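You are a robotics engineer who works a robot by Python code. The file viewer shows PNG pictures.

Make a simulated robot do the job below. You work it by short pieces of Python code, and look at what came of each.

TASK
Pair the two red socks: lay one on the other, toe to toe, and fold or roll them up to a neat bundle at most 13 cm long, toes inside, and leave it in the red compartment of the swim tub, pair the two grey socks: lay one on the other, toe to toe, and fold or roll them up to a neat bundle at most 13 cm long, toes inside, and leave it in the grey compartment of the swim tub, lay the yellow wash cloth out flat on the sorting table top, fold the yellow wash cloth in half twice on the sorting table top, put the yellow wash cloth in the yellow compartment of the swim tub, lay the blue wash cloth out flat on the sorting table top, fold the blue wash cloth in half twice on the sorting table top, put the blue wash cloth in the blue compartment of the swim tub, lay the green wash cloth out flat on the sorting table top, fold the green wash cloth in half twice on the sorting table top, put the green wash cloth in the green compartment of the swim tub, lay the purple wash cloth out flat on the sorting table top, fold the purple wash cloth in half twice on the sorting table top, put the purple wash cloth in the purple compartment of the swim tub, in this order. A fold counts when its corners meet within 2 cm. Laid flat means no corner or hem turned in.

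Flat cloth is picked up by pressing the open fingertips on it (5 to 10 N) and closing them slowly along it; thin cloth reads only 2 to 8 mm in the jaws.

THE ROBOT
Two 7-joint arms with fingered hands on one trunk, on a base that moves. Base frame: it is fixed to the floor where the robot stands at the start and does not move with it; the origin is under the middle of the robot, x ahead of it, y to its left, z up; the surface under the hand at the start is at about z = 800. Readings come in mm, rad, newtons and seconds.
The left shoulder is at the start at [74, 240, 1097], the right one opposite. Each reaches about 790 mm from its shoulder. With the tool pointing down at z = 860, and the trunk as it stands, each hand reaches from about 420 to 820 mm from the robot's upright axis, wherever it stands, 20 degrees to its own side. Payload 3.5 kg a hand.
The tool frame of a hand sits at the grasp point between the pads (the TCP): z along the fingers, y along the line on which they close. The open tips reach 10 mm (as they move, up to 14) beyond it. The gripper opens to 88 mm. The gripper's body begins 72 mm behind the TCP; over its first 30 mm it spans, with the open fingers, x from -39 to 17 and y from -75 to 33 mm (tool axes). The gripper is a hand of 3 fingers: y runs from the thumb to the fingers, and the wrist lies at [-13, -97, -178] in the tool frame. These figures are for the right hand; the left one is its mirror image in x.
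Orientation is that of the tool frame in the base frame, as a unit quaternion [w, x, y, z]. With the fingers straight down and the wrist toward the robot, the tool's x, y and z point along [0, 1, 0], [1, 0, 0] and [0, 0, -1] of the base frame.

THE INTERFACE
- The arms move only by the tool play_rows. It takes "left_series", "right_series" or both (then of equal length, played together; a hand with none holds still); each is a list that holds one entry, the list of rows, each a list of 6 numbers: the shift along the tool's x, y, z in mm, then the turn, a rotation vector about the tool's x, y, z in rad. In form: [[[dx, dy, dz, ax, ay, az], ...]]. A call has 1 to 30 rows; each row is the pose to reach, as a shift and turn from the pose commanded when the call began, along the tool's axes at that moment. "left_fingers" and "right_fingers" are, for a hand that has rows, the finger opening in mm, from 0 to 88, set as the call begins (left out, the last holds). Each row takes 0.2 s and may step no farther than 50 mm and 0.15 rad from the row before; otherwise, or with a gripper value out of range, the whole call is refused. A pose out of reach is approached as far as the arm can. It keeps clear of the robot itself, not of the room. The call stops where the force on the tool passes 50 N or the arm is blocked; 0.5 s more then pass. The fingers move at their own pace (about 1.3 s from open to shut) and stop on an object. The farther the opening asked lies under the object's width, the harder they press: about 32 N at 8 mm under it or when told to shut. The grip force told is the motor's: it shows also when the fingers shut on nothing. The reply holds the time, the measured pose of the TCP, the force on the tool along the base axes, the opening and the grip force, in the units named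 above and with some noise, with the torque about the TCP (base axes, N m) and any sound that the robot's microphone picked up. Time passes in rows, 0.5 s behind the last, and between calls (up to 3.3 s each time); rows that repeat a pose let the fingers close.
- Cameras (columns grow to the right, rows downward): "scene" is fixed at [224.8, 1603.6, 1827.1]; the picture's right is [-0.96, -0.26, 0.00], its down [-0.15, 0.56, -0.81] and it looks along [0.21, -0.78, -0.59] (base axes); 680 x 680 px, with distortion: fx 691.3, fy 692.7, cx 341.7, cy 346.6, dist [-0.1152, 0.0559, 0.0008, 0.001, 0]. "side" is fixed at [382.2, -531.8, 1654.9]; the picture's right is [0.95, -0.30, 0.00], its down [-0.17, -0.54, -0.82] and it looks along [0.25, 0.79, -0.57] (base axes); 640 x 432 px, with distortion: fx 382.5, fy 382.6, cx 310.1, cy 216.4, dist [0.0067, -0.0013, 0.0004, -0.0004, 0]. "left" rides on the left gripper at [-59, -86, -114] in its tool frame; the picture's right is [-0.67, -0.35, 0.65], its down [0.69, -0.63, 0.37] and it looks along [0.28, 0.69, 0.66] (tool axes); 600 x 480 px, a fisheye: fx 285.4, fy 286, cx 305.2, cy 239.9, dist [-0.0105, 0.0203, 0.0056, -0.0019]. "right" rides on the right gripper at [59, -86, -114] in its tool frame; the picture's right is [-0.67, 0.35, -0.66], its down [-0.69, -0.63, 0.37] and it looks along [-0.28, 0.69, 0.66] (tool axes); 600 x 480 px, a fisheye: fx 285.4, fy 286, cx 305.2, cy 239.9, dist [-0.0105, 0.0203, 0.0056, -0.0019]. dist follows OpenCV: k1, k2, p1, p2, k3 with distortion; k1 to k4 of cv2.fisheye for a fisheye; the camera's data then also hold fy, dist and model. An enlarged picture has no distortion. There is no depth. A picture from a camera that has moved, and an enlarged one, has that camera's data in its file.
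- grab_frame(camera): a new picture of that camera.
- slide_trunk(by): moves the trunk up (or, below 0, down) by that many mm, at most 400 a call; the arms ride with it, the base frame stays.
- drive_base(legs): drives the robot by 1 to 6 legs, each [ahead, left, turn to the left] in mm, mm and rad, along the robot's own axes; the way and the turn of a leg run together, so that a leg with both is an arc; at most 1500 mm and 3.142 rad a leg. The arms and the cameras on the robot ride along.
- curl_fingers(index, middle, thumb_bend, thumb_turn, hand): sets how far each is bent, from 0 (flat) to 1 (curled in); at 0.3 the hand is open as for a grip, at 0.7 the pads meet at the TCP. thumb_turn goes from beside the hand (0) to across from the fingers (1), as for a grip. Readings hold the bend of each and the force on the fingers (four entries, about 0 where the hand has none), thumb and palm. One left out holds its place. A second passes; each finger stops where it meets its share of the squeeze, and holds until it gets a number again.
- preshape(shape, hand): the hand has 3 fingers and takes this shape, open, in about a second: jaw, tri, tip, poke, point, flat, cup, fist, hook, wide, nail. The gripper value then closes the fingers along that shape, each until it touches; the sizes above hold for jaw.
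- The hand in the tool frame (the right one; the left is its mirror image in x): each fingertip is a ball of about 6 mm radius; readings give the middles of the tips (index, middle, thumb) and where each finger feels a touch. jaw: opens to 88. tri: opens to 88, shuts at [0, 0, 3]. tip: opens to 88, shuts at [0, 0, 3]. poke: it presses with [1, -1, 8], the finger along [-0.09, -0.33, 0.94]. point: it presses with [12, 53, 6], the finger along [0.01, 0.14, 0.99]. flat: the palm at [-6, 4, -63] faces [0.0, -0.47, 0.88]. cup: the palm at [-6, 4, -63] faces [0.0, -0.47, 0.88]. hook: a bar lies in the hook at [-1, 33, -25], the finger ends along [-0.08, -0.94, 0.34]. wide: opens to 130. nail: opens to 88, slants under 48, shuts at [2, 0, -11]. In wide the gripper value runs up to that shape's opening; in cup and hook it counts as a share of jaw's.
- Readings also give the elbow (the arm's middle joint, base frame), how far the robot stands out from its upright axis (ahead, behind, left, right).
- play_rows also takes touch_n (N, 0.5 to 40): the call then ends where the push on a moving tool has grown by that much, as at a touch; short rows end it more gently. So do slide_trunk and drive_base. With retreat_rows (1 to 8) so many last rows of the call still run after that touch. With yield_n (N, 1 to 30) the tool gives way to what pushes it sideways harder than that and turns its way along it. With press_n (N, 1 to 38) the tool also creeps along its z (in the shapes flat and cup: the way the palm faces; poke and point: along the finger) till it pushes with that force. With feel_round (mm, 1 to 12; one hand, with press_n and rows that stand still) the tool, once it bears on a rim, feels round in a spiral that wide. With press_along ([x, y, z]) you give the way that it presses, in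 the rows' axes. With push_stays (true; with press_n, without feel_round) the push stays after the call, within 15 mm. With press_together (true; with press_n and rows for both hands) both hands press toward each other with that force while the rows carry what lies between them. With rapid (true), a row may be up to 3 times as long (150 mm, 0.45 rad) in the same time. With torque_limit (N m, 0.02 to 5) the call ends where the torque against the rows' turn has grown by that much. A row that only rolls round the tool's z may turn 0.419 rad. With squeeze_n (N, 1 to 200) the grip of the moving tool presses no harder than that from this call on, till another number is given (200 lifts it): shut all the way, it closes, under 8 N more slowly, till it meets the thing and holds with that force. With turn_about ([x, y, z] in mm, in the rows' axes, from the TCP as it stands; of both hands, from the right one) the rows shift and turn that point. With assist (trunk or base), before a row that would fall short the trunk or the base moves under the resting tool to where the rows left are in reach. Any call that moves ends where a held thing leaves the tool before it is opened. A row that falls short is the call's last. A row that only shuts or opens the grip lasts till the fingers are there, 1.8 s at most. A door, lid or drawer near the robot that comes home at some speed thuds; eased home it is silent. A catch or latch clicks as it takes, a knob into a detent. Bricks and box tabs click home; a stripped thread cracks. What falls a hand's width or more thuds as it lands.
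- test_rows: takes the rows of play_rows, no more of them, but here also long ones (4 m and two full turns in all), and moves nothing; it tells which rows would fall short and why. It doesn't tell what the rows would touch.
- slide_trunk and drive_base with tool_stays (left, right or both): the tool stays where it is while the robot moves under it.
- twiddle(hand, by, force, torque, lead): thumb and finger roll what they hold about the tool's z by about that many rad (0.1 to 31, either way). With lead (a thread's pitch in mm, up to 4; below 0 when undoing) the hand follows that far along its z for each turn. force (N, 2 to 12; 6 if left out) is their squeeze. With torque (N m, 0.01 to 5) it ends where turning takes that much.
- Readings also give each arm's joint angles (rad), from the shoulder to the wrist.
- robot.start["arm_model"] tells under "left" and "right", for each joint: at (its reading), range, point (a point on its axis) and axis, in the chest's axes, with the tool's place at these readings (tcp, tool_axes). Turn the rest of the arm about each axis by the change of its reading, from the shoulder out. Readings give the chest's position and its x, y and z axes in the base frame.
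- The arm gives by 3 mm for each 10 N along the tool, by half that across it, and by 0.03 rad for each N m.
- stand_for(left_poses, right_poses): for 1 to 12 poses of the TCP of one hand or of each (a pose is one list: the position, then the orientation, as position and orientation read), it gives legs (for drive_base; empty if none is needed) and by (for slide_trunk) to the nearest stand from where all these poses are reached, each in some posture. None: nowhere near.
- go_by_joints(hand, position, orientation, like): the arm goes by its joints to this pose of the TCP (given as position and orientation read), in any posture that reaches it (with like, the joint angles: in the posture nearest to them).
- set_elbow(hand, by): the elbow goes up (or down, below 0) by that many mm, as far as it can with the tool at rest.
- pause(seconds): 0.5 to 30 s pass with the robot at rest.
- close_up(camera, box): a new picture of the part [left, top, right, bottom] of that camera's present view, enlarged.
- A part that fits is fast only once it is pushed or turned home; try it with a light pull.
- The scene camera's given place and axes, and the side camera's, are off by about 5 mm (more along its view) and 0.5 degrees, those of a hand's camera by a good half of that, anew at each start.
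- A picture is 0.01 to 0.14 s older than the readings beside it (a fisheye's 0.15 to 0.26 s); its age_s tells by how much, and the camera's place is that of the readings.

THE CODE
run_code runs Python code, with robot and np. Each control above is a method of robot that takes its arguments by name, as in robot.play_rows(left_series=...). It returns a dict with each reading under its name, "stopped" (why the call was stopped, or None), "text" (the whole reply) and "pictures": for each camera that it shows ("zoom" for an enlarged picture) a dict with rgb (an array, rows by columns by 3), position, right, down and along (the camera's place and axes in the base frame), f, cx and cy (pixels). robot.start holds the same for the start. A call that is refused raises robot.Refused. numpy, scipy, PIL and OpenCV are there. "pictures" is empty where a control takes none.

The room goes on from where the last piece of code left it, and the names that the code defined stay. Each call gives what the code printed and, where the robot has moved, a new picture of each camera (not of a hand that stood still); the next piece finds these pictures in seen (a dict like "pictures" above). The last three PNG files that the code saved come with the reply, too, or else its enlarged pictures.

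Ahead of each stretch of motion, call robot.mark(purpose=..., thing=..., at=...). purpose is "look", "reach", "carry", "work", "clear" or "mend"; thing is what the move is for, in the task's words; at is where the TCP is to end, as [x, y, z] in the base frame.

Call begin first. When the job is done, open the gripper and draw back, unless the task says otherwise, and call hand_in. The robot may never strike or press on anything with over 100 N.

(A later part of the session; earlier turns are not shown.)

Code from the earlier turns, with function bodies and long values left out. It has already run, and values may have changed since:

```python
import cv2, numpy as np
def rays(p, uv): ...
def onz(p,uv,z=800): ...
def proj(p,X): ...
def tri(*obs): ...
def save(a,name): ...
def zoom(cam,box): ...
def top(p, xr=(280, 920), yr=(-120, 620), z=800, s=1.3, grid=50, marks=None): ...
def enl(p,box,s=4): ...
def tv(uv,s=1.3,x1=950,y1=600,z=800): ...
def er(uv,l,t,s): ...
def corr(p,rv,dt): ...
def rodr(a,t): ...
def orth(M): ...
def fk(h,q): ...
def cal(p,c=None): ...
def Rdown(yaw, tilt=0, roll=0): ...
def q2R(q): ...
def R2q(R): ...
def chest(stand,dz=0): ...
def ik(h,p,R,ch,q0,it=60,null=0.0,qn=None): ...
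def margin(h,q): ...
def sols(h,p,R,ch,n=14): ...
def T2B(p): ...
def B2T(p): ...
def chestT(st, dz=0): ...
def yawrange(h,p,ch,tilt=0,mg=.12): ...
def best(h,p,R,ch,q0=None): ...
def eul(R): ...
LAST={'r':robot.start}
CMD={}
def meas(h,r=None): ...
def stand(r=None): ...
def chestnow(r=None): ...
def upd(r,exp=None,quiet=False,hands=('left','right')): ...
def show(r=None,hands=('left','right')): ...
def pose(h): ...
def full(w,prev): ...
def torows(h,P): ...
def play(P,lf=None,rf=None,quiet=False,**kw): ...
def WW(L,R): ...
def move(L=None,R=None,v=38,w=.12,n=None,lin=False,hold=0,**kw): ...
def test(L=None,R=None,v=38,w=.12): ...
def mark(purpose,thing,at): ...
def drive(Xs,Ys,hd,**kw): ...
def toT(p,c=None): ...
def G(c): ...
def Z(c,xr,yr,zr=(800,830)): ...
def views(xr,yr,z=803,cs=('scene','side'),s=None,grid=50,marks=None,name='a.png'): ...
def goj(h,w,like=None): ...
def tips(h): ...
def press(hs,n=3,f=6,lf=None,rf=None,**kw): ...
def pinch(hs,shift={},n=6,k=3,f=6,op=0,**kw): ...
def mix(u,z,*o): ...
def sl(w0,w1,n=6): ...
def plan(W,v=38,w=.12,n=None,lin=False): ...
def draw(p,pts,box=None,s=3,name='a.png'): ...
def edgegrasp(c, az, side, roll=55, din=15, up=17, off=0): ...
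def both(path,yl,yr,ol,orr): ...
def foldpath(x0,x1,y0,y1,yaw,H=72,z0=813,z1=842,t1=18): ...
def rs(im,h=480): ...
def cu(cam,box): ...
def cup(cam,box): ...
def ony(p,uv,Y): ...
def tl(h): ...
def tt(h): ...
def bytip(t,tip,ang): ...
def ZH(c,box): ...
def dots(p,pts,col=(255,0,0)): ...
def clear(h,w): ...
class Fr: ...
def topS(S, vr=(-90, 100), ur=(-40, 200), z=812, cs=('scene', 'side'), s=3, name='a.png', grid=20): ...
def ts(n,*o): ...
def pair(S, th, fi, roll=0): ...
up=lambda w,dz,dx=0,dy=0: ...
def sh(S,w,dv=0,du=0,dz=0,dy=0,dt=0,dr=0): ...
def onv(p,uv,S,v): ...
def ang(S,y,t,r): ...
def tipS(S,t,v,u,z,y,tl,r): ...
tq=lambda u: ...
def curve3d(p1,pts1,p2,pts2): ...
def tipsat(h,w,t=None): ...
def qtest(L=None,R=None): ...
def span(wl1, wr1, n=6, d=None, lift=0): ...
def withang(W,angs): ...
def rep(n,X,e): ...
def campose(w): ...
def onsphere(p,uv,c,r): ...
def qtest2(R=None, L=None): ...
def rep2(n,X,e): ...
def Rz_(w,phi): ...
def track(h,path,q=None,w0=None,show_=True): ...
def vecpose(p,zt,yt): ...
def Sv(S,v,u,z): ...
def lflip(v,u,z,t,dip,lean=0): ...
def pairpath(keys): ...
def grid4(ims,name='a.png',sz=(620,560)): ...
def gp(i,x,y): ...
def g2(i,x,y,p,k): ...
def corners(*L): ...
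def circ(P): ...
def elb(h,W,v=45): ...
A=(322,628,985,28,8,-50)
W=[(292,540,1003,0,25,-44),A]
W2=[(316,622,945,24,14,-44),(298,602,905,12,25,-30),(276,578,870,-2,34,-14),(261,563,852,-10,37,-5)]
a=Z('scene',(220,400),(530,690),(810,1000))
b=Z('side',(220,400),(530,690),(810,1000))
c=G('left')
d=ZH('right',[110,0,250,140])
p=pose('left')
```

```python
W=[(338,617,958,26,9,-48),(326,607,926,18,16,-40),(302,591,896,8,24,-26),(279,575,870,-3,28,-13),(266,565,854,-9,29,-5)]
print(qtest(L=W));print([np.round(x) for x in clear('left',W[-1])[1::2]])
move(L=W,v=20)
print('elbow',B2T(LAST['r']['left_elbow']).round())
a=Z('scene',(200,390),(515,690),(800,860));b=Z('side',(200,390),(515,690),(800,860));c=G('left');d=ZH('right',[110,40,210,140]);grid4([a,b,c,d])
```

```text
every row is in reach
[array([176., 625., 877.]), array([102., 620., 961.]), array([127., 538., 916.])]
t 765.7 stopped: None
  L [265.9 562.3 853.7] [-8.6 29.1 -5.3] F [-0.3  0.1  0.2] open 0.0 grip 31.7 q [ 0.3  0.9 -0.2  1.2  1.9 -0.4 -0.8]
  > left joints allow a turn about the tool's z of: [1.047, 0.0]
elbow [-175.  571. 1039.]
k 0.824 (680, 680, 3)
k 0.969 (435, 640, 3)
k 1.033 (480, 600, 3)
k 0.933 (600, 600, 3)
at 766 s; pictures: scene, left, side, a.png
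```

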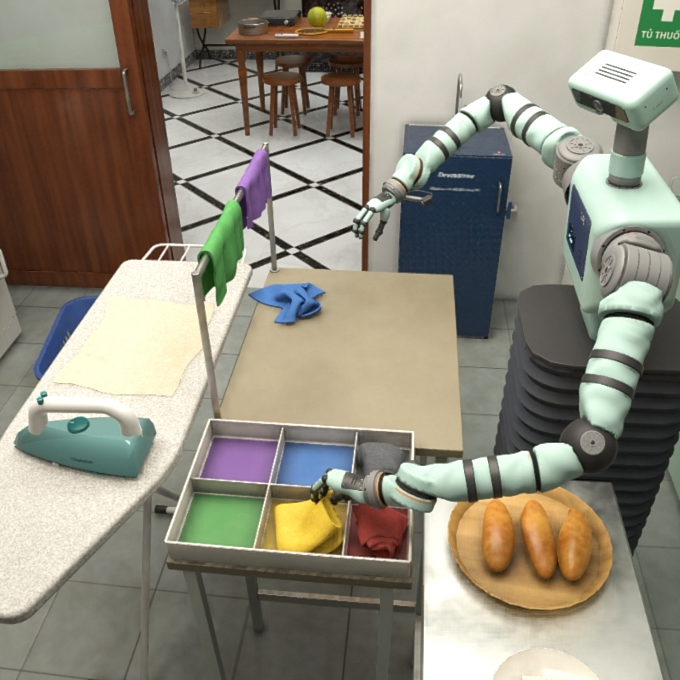

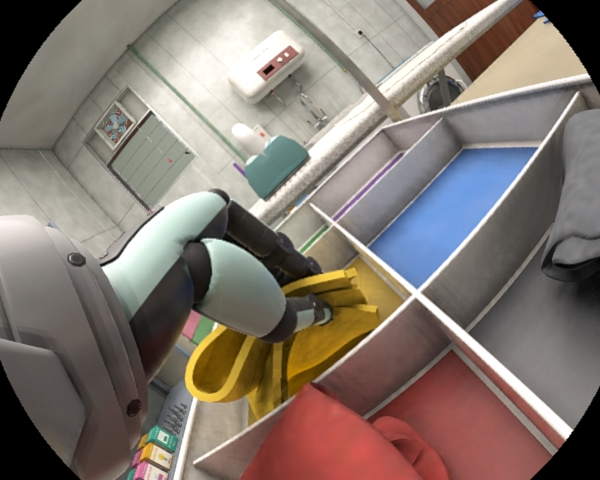

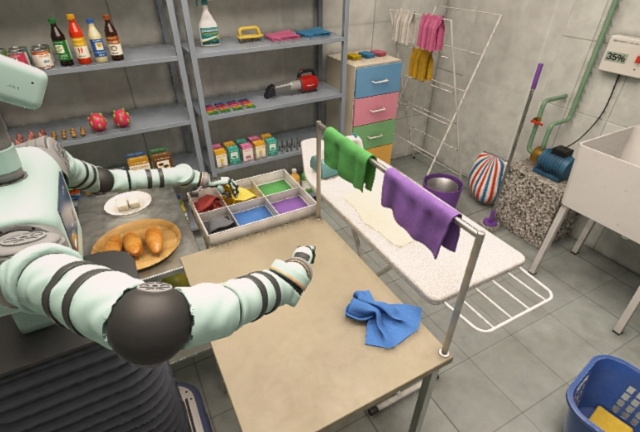

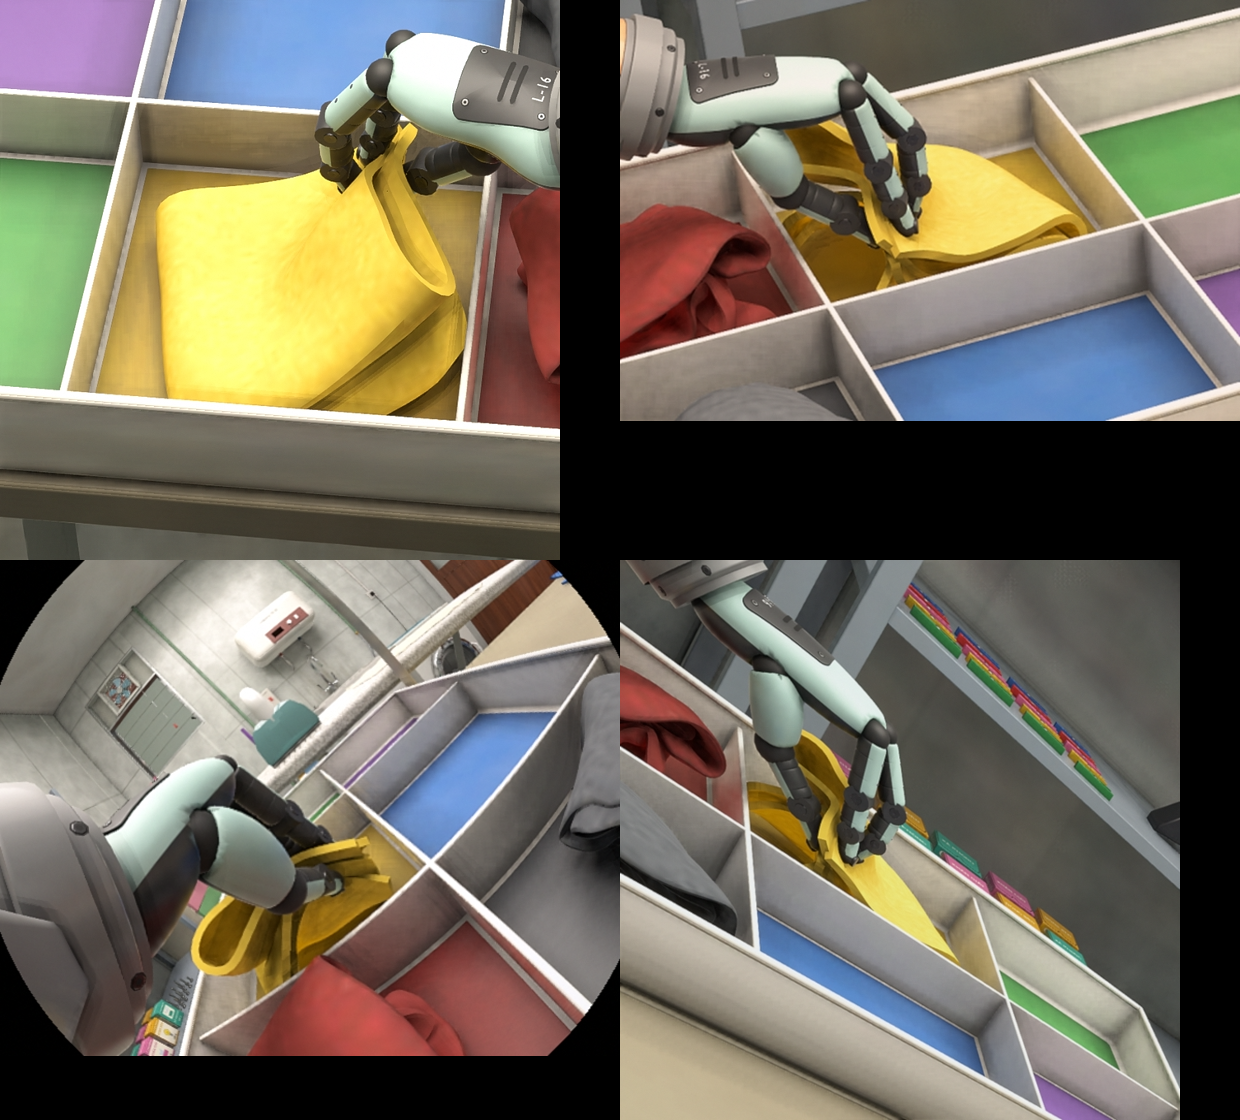

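```python
w0=(272,569,845,-7,27,-2)
W=[(262,567,847,-7,22,-2),(254,563,858,-7,16,-2),(250,555,900,-8,10,0),(250,520,950,-12,10,0)]
print(qtest(L=[w0]+W));print([np.round(x) for x in clear('left',w0)[1::2]])
move(L=[w0],n=3,quiet=True)
mark('clear','yellow wash cloth',W[-1])
move(L=[w0,w0],lf=34,n=2,quiet=True)
move(L=W,v=22)
a=Z('scene',(200,390),(515,690),(800,860));b=Z('side',(200,390),(515,690),(800,860));c=G('left');grid4([a,b,c])
```

```text
every row is in reach
[array([179., 622., 874.]), array([109., 608., 959.]), array([137., 530., 909.])]
t 770.5 stopped: None
  L [252.8 519.9 950.2] [-11.7   9.9  -0.6] F [ 0.6 -0.1 -0.5] open 35.7 grip 0.1 q [ 0.5  1.3 -0.6  1.6  1.4 -0.7  0.4]
  > left joints allow a turn about the tool's z of: [1.745, -2.793]
k 0.824 (680, 680, 3)
k 0.969 (435, 640, 3)
k 1.033 (480, 600, 3)
at 771 s; pictures: scene, left, side, a.png
```

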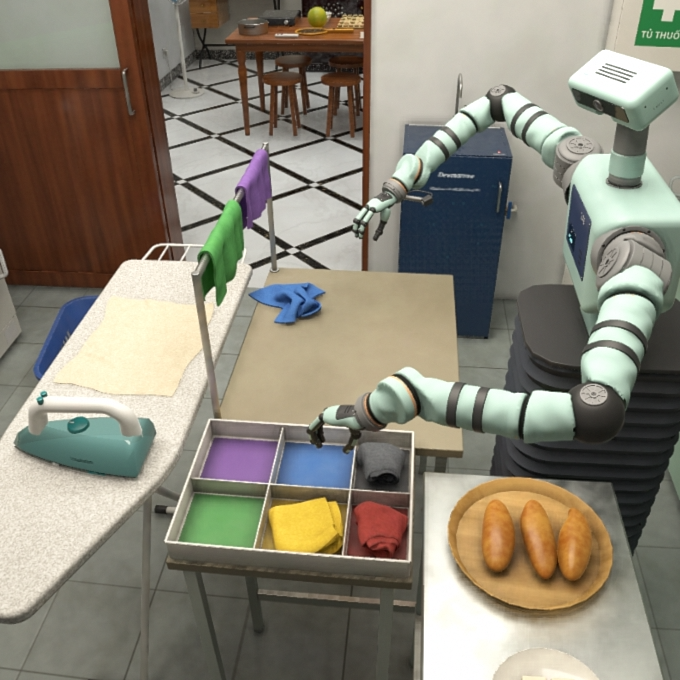

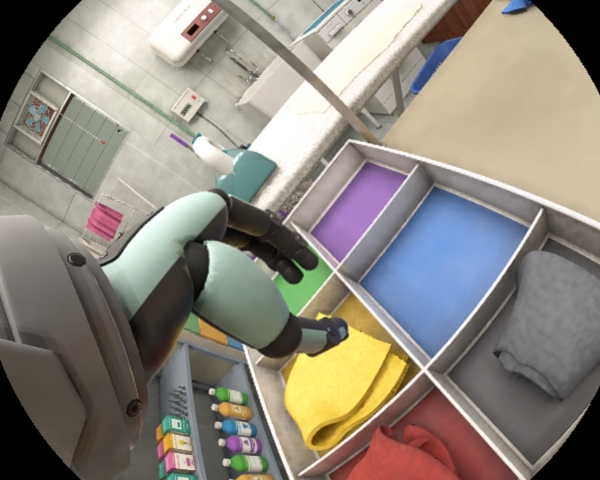

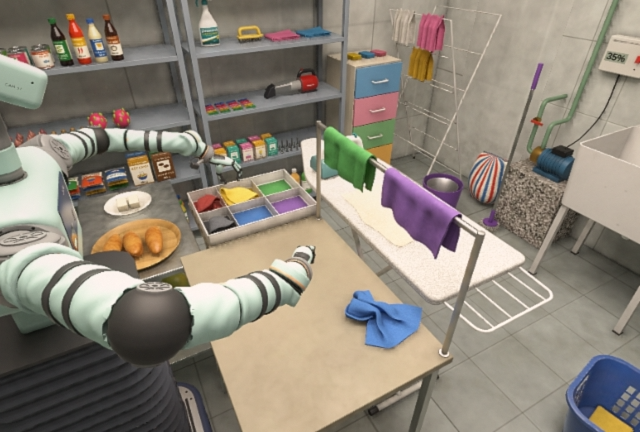

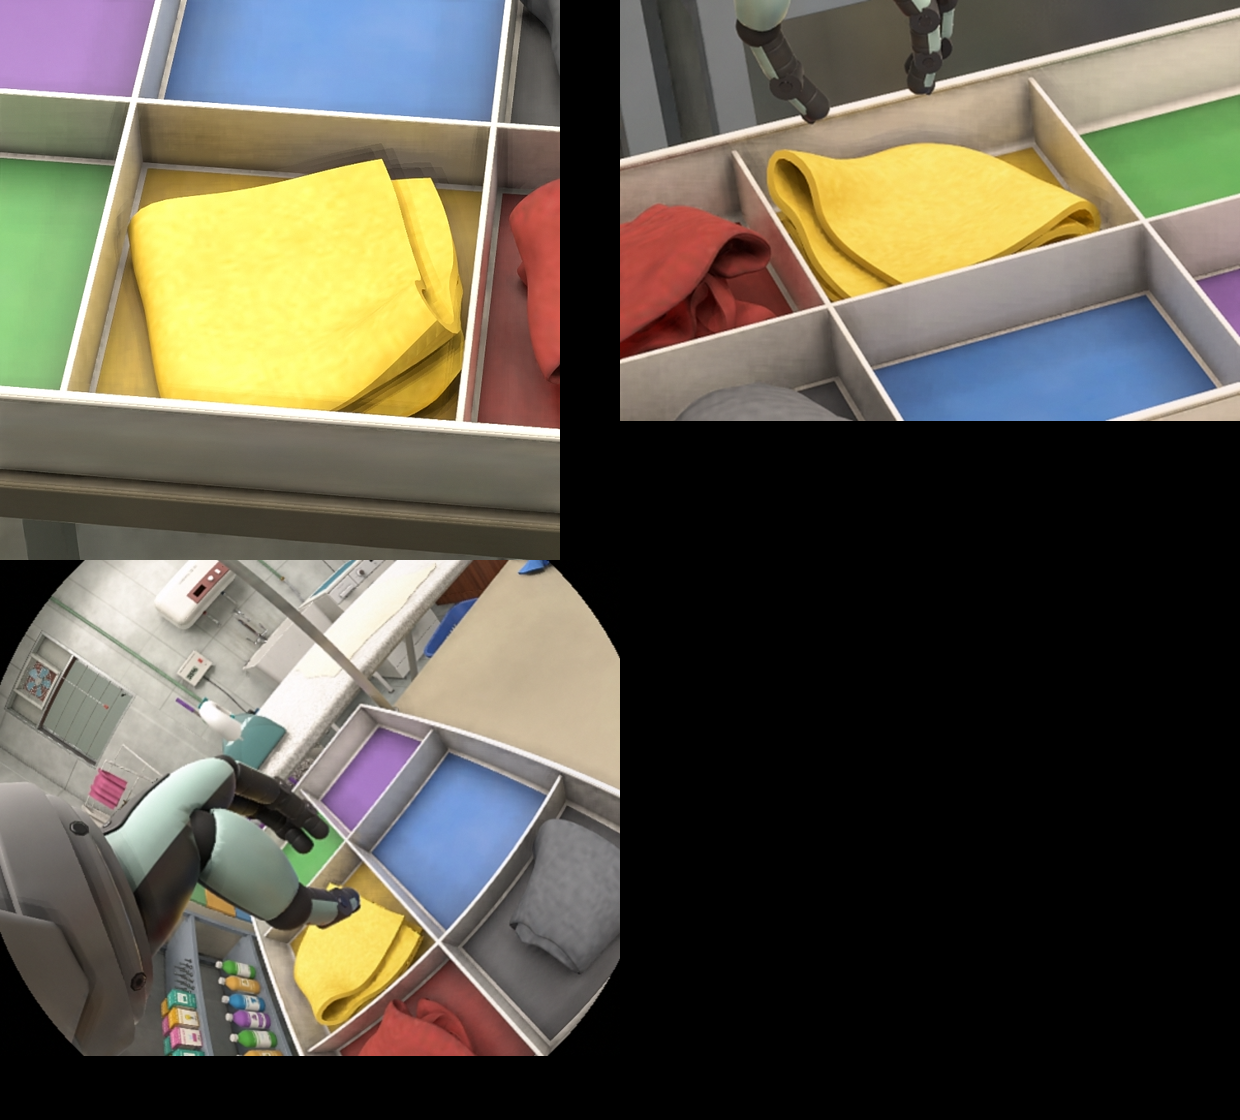

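```python
a=Z('scene',(225,275),(525,570),(800,830));c=ZH('left',[365,325,425,385]);KS=[.824,.933,.933,.933];b=c;grid4([a,c])
```

```text
k 0.824 (680, 680, 3)
k 0.933 (600, 600, 3)
at 771 s; pictures: a.png
```

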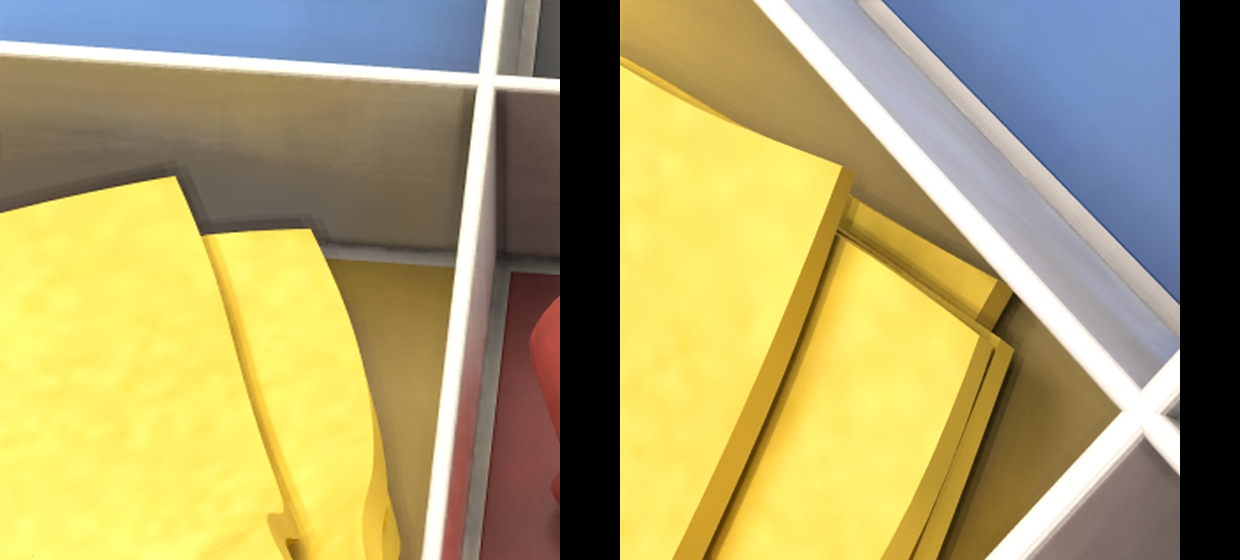

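```python
T1=tri(gp(0,176,177),gp(1,841,166));T2=tri(gp(0,311,230),gp(1,979,336));print(T1,T2,np.linalg.norm(T1[0]-T2[0]))
z2=T2[0][2]
P=[T1[0]-[0,0,2],T2[0]-[0,0,2],onz(*gp(1,1008,346),z=z2-7),onz(*gp(1,1005,285),z=z2-12)]
print(np.round(P,1));P=np.array(P);print(np.linalg.norm(P[:,None]-P[None],axis=2).round(),np.linalg.norm(P[:,None,:2]-P[None,:,:2],axis=2).round())
```

```text
(array([268.4, 536.4, 823.9]), [0.1, 0.1]) (array([247.2, 538.8, 816.7]), [0.2, 0.2]) 22.439870817899685
[[268.4 536.4 821.9]
 [247.2 538.8 814.7]
 [247.3 538.6 809.7]
 [254.4 535.1 804.7]]
[[ 0. 22. 24. 22.]
 [22.  0.  5. 13.]
 [24.  5.  0.  9.]
 [22. 13.  9.  0.]] [[ 0. 21. 21. 14.]
 [21.  0.  0.  8.]
 [21.  0.  0.  8.]
 [14.  8.  8.  0.]]
at 771 s; pictures: none, as the robot has not moved
```

```python
a=Z('scene',(220,300),(530,680),(800,860));b=Z('side',(220,300),(530,680),(800,860));c=ZH('left',[290,330,420,460]);d=ZH('right',[130,75,190,135]);KS=[.824,.969,.933,.933];grid4([a,b,c,d])
```

```text
k 0.824 (680, 680, 3)
k 0.969 (435, 640, 3)
k 0.933 (600, 600, 3)
k 0.933 (600, 600, 3)
at 771 s; pictures: a.png
```

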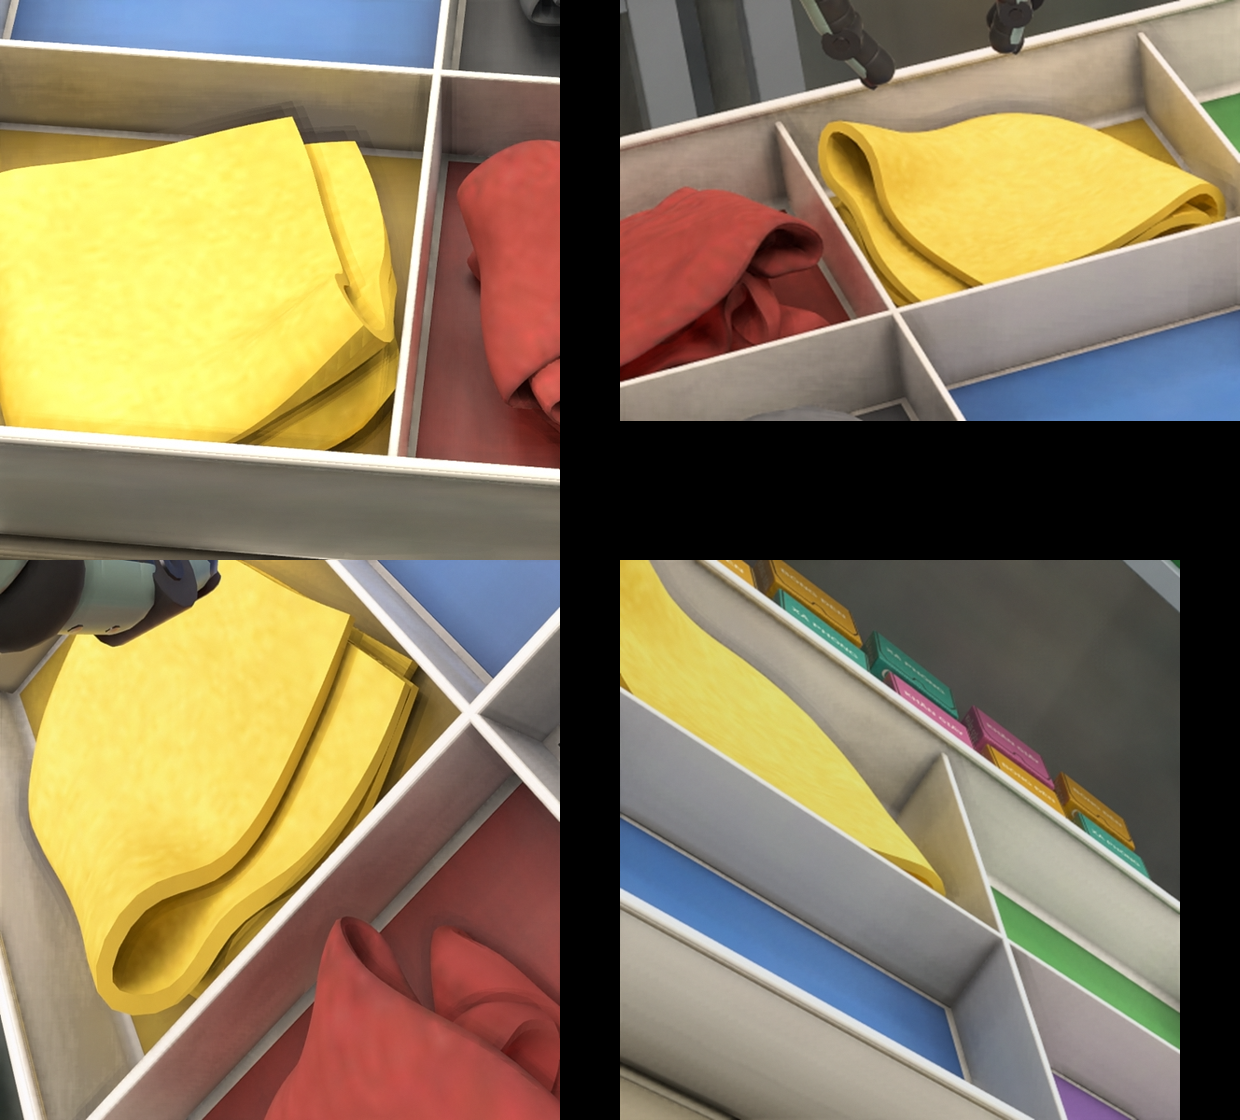

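```python
a=Z('scene',(340,560),(-260,-10),(800,850));b=Z('side',(340,560),(-260,-10),(800,850));d=ZH('right',[205,335,345,475]);save(a['rgb'],'a.png');save(b['rgb'],'b.png');save(d['rgb'],'c.png')
```

```text
at 771 s; pictures: a.png, b.png, c.png
```

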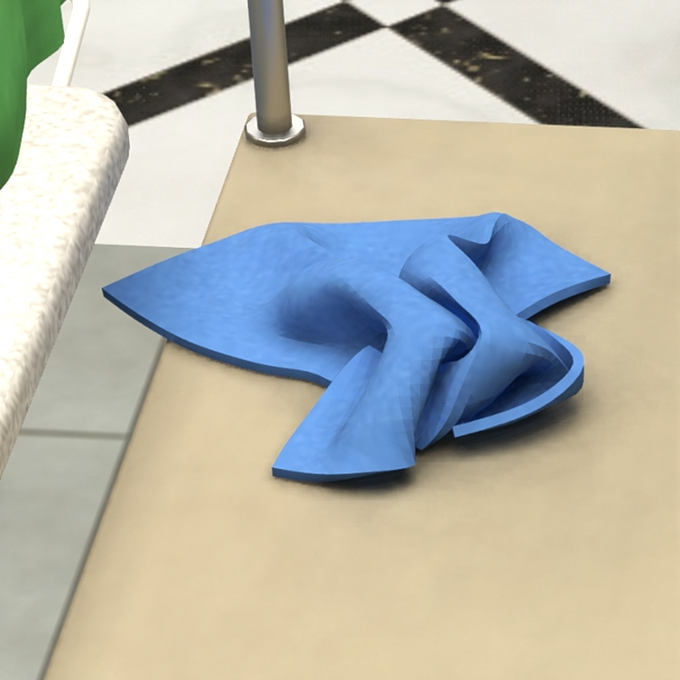

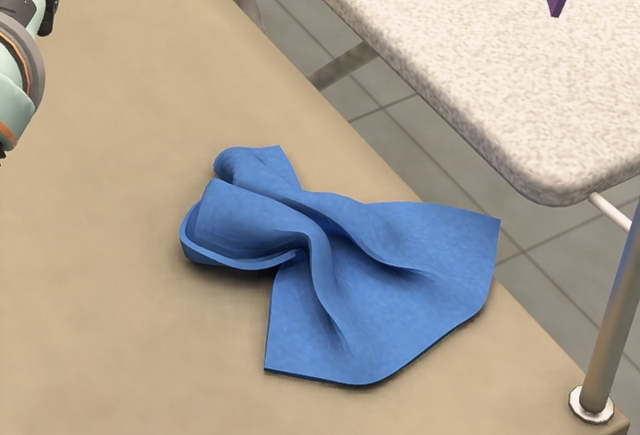

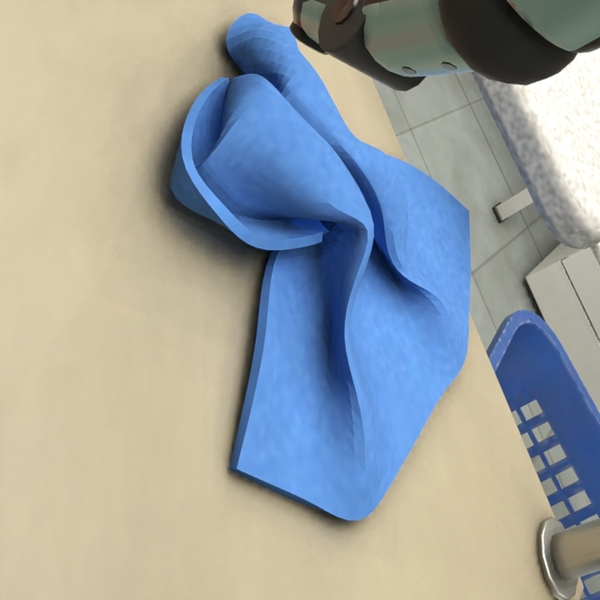

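```python
def pt(nm,*o): X,e=tri(*o);print(nm,X.round(),e);return X
A_=pt('A',(a,(610,277)),(b,(265,370)),(d,(233,468)))
pt('B',(a,(104,291)),(b,(499,219)))
pt('C',(a,(273,472)),(b,(279,146)))
D_=pt('D',(a,(454,431)),(d,(224,77)))
hem_a=[(454,431),(500,421),(540,404),(570,381),(578,360),(565,340),(540,326)]
for X,e,uv in curve3d(d,[(205,92),(187,125),(188,160),(205,195),(232,228),(262,245),(320,237)],b,[(205,199),(192,210),(184,228),(188,244),(215,257),(250,265),(280,260),(305,250)]): print(X.round(),round(e,1),uv.round())
pt('fold top',(b,(217,179)),(d,(248,75)))
ps=views((330,570),(-260,0),815,('scene','side','right'),s=2.2,grid=20)
```

```text
A [ 358. -225.  802.] [0.3, 0.5, 0.7]
B [ 572. -196.  800.] [0.4, 0.4]
C [476. -68. 801.] [0.4, 0.4]
D [405. -90. 810.] [0.4, 0.4]
[391. -95. 810.] 0.0 [200. 203.]
[ 372. -108.  814.] 0.1 [187. 222.]
[ 362. -123.  820.] 0.1 [186. 237.]
[ 363. -138.  822.] 0.0 [200. 250.]
[ 362. -154.  833.] 0.3 [213. 256.]
[ 380. -165.  826.] 0.0 [245. 264.]
[ 416. -172.  825.] 0.0 [297. 253.]
fold top [402. -96. 829.] [0.7, 0.7]
scale 2.2
at 771 s; pictures: a.png
```

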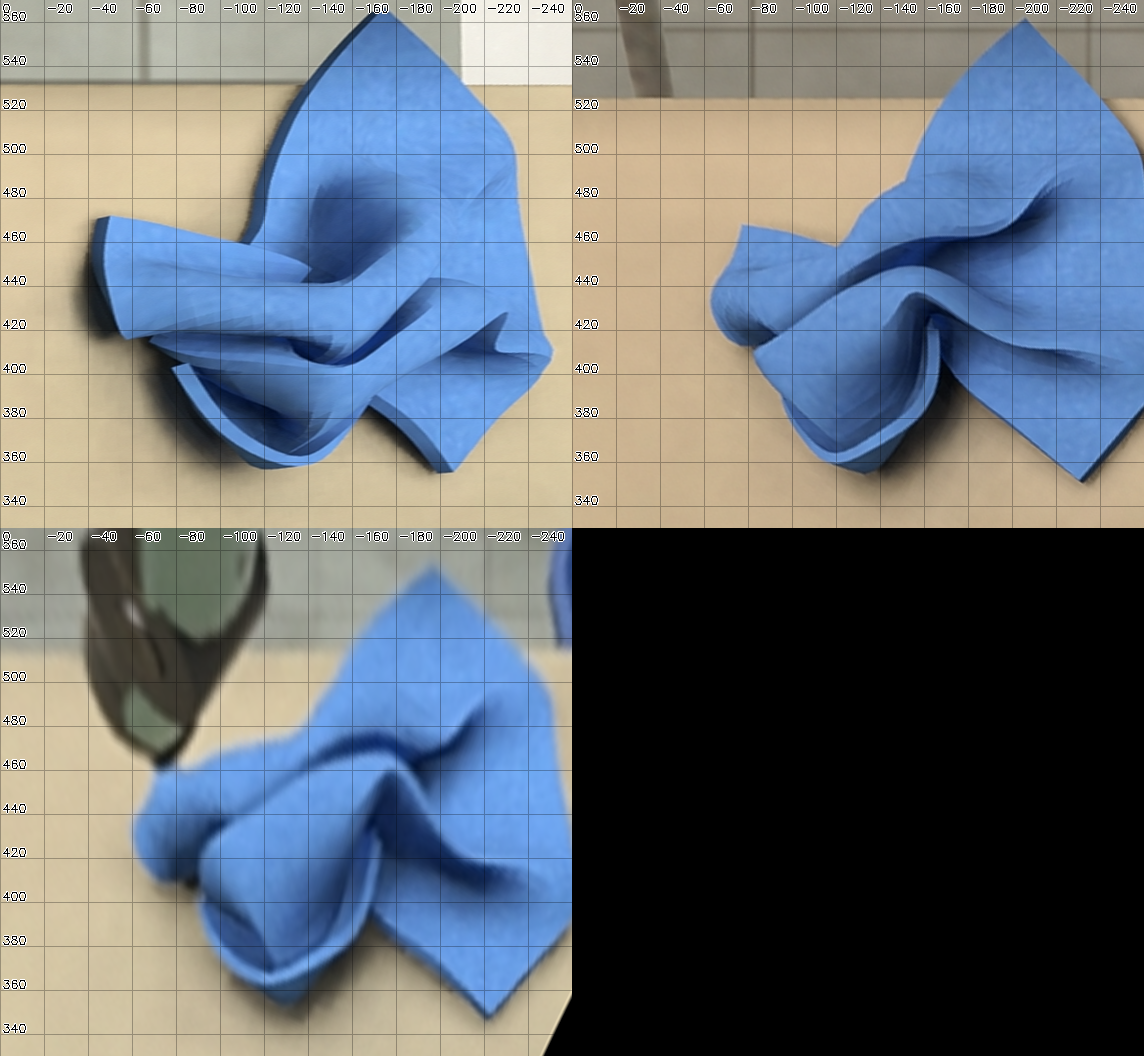

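```python
mark('reach','blue wash cloth',(360,-225,815))
drive(-295,-105,0)
r=robot.slide_trunk(by=-110,tool_stays='left');CMD.clear();upd(r)
print(B2T(r['chest position']).round(),B2T(r['left_elbow']).round(),B2T(r['right_elbow']).round())
d=G('right');c=G('left')
ps=views((330,570),(-260,0),803,('side','right'),s=2.2,grid=20)
```

```text
t 772.7 stopped: None
  L [250.4 300.4 952. ] [-11.4   9.9  -0.3] F [ 1.3 -0.8  0.1] open 35.7 grip 0.1 q [ 0.5  1.3 -0.6  1.6  1.4 -0.7  0.4]
  R [ 235.5 -344.7 1033.5] [46.7 24.9  0.4] F [ 0.7 -0.1  0.7] open 44.3 grip 0.0 q [ 1.5  1.4 -1.9  1.8  0.3  0.2  1.2]
stand [-294.6 -109.9    0.3]
t 775.1 stopped: None
  L [250.3 302.3 952.4] [-11.4  10.1  -0.3] F [-0.2  0.1  0.7] open 35.7 grip 0.1 q [ 0.6  1.6 -0.4  1.8  1.6 -0.8  0.5]
  R [ 235.8 -343.1  927.3] [46.5 24.8  0.3] F [0.3 0.  0.6] open 44.3 grip 0.1 q [ 1.7  1.6 -1.9  2.   0.3  0.1  1.2]
[-265. -107. 1114.] [-148.  427. 1127.] [ -80. -607. 1188.]
scale 2.2
at 775 s; pictures: scene, right, left, side, a.png
```

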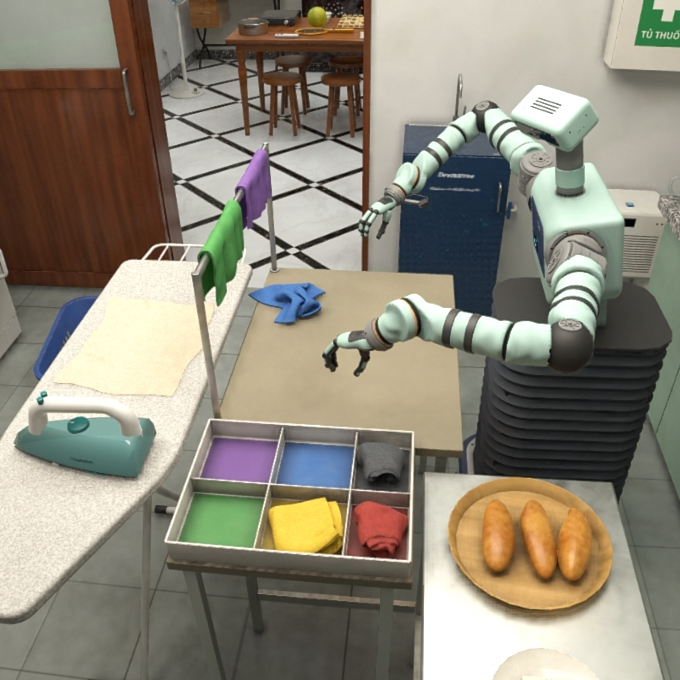

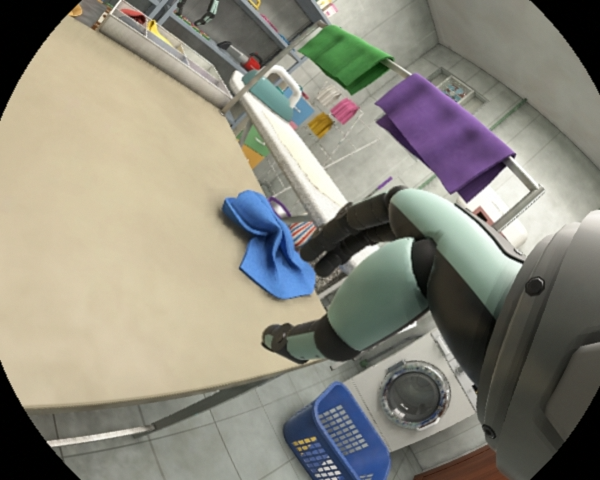

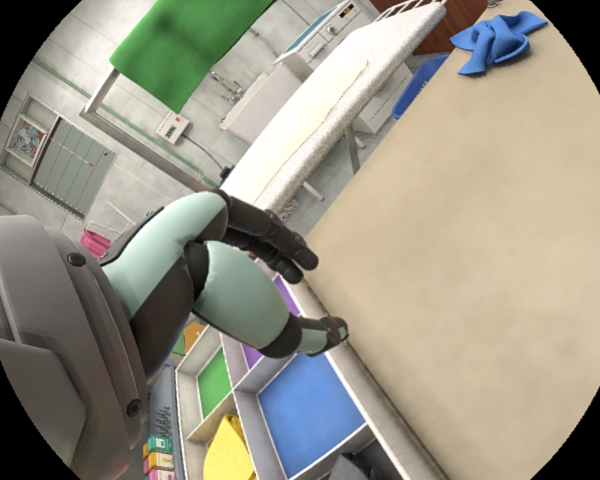

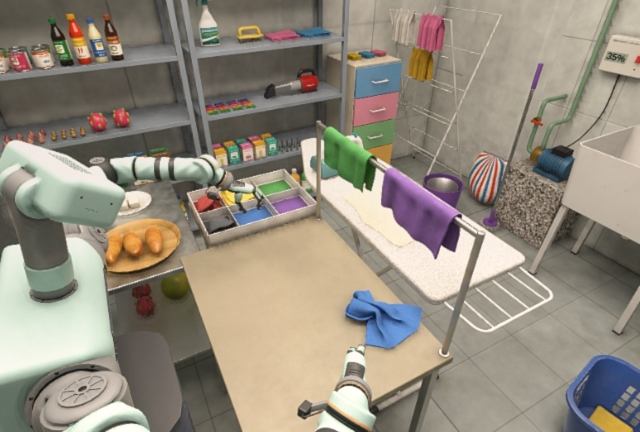

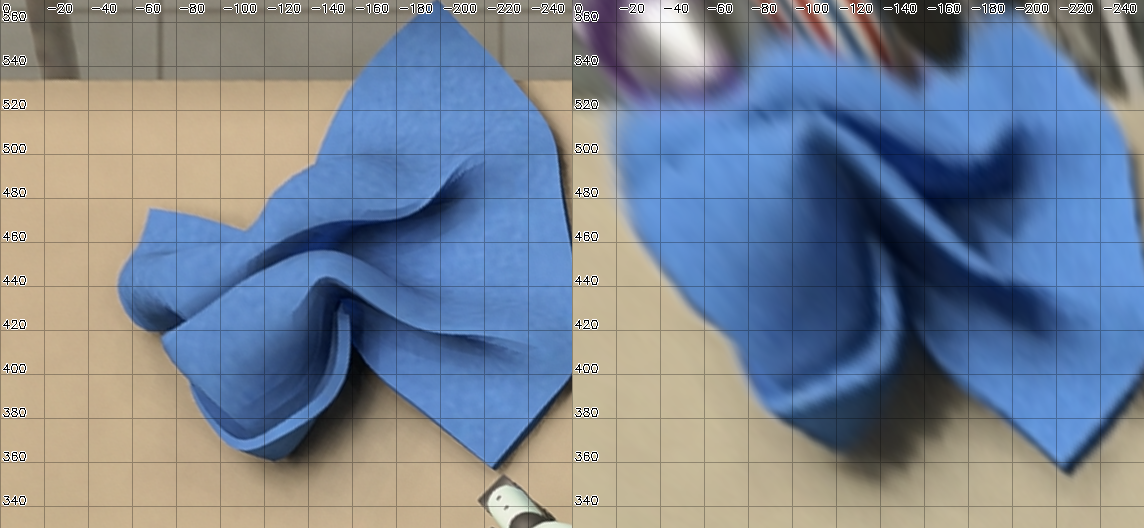

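```python
tf=np.array([-2.4,24.3,3.0])
def byf(x,y,z,*an): return bytip(tf,(x,y,z),an)
def down(h): return list(map(float,Rdown(*pose(h)[3:]).T@[0,0,-1.]))
W=[(330,-245,865,15,3,0),byf(389,-225,818,0,-5,0)]
D=[byf(347,-243,810,24,-5,0),byf(308,-288,810,52,-5,0),byf(292,-322,810,68,-3,0),byf(284,-349,810,75,28,0)]
print(qtest(R=W+D))
move(R=W,rf=36,v=36)
print(tips('right'))
pr=pose('right');play({'right':np.array([up(pr,-4),up(pr,-7),up(pr,-8)])},press_n=4,press_along=down('right'))
print(tips('right'))
d=ZH('right',[200,200,400,400]);save(d['rgb'],'a.png')
```

```text
every row is in reach
t 778.1 stopped: None
  R [ 364.6 -223.3  820.5] [ 0.3 -5.1  0. ] F [-0.1 -0.3 -1.1] open 35.0 grip 0.1 q [ 1.9  0.6 -2.1  1.3  1.6 -0.7  1.5]
  > right joints allow a turn about the tool's z of: [1.222, -1.222]
[[ 388.4 -218.1  815.3]
 [ 388.7 -232.2  815.5]
 [ 340.7 -224.1  820. ]]
t 778.9 stopped: None
  R [ 365.5 -222.6  813.7] [ 0.4 -4.6 -0. ] F [0.8 0.3 6. ] open 35.5 grip 0.0 q [ 1.9  0.6 -2.1  1.2  1.6 -0.7  1.5]
  > right joints allow a turn about the tool's z of: [1.222, -0.349]
[[ 389.3 -217.3  808.7]
 [ 388.7 -231.4  807.9]
 [ 341.7 -223.3  813. ]]
at 779 s; pictures: scene, right, side, a.png
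```

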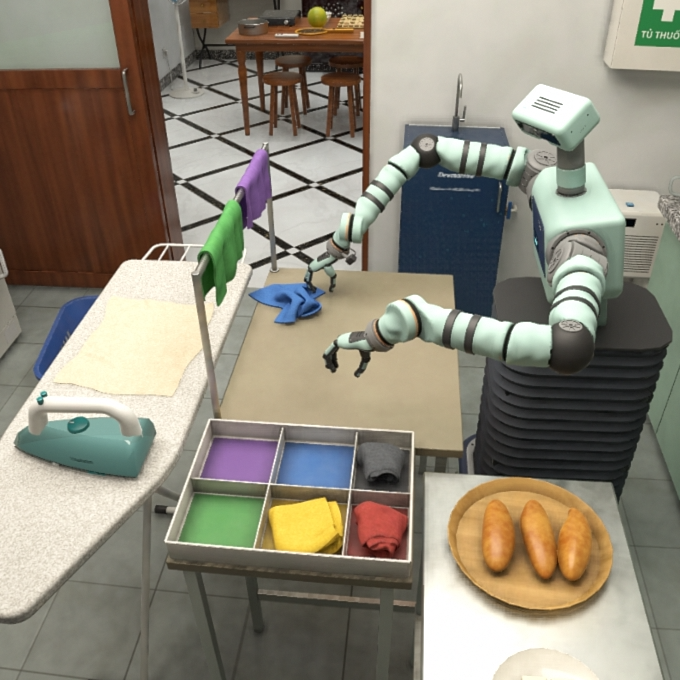

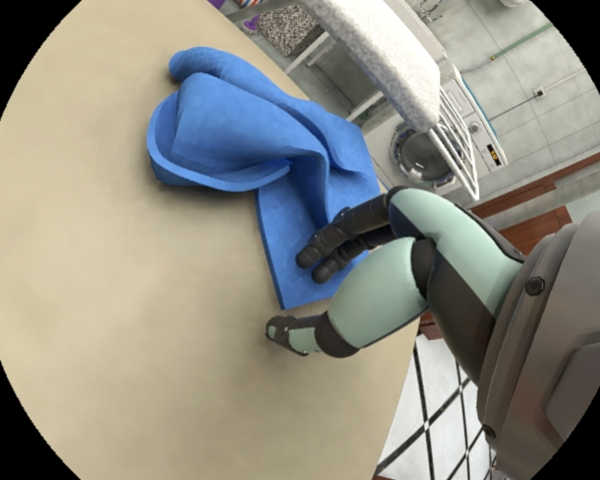

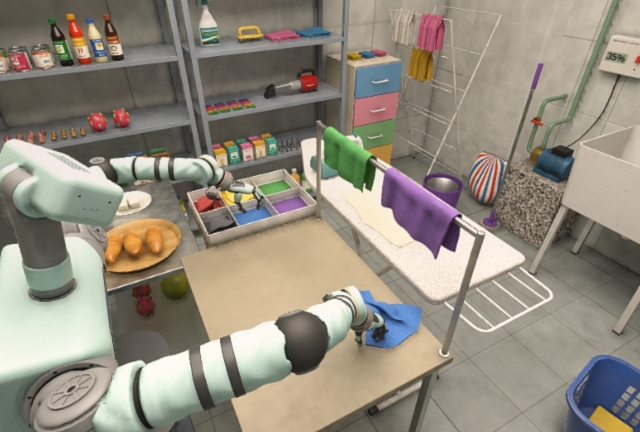

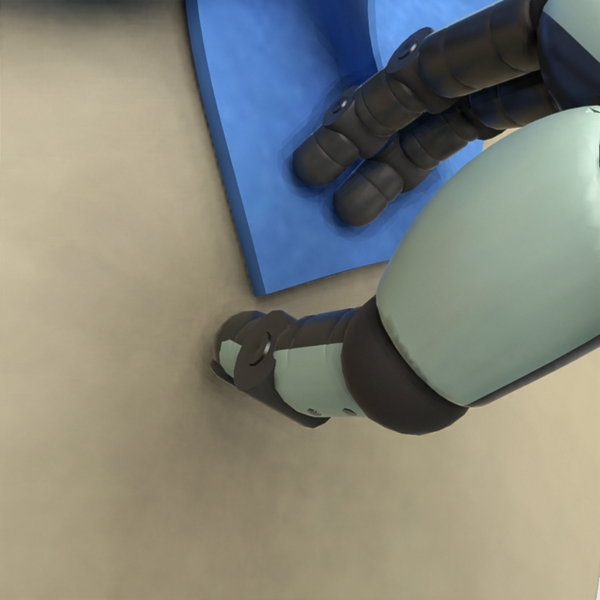

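```python
tf=tt('right')[:2].mean(0);zf=tips('right')[:2,2].mean()
D=[byf(347,-243,zf,24,-5,0),byf(308,-288,zf,52,-5,0),byf(292,-322,zf,68,-3,0),byf(285,-348,zf,75,28,0)]
mark('work','blue wash cloth',D[-1])
move(R=D,v=22,press_n=4,press_along=down('right'))
print(tips('right'))
d=ZH('right',[180,180,420,420]);a=Z('scene',(230,520),(-400,-100),(780,850));b=Z('side',(230,520),(-400,-100),(780,850));grid4([a,b,d])
```

```text
t 782.8 stopped: None
  R [ 278.8 -370.9  799.5] [75.1 28.2 -0.1] F [0.9 0.6 3.6] open 36.2 grip 0.0 q [ 0.9  1.  -0.9  1.1  2.9 -1.2 -1.3]
  > right joints allow a turn about the tool's z of: [1.571, -0.873]
[[ 280.6 -346.7  807.4]
 [ 294.6 -350.3  808.2]
 [ 274.3 -390.   786. ]]
k 0.824 (680, 680, 3)
k 0.969 (435, 640, 3)
k 0.933 (600, 600, 3)
at 783 s; pictures: scene, right, side, a.png
```

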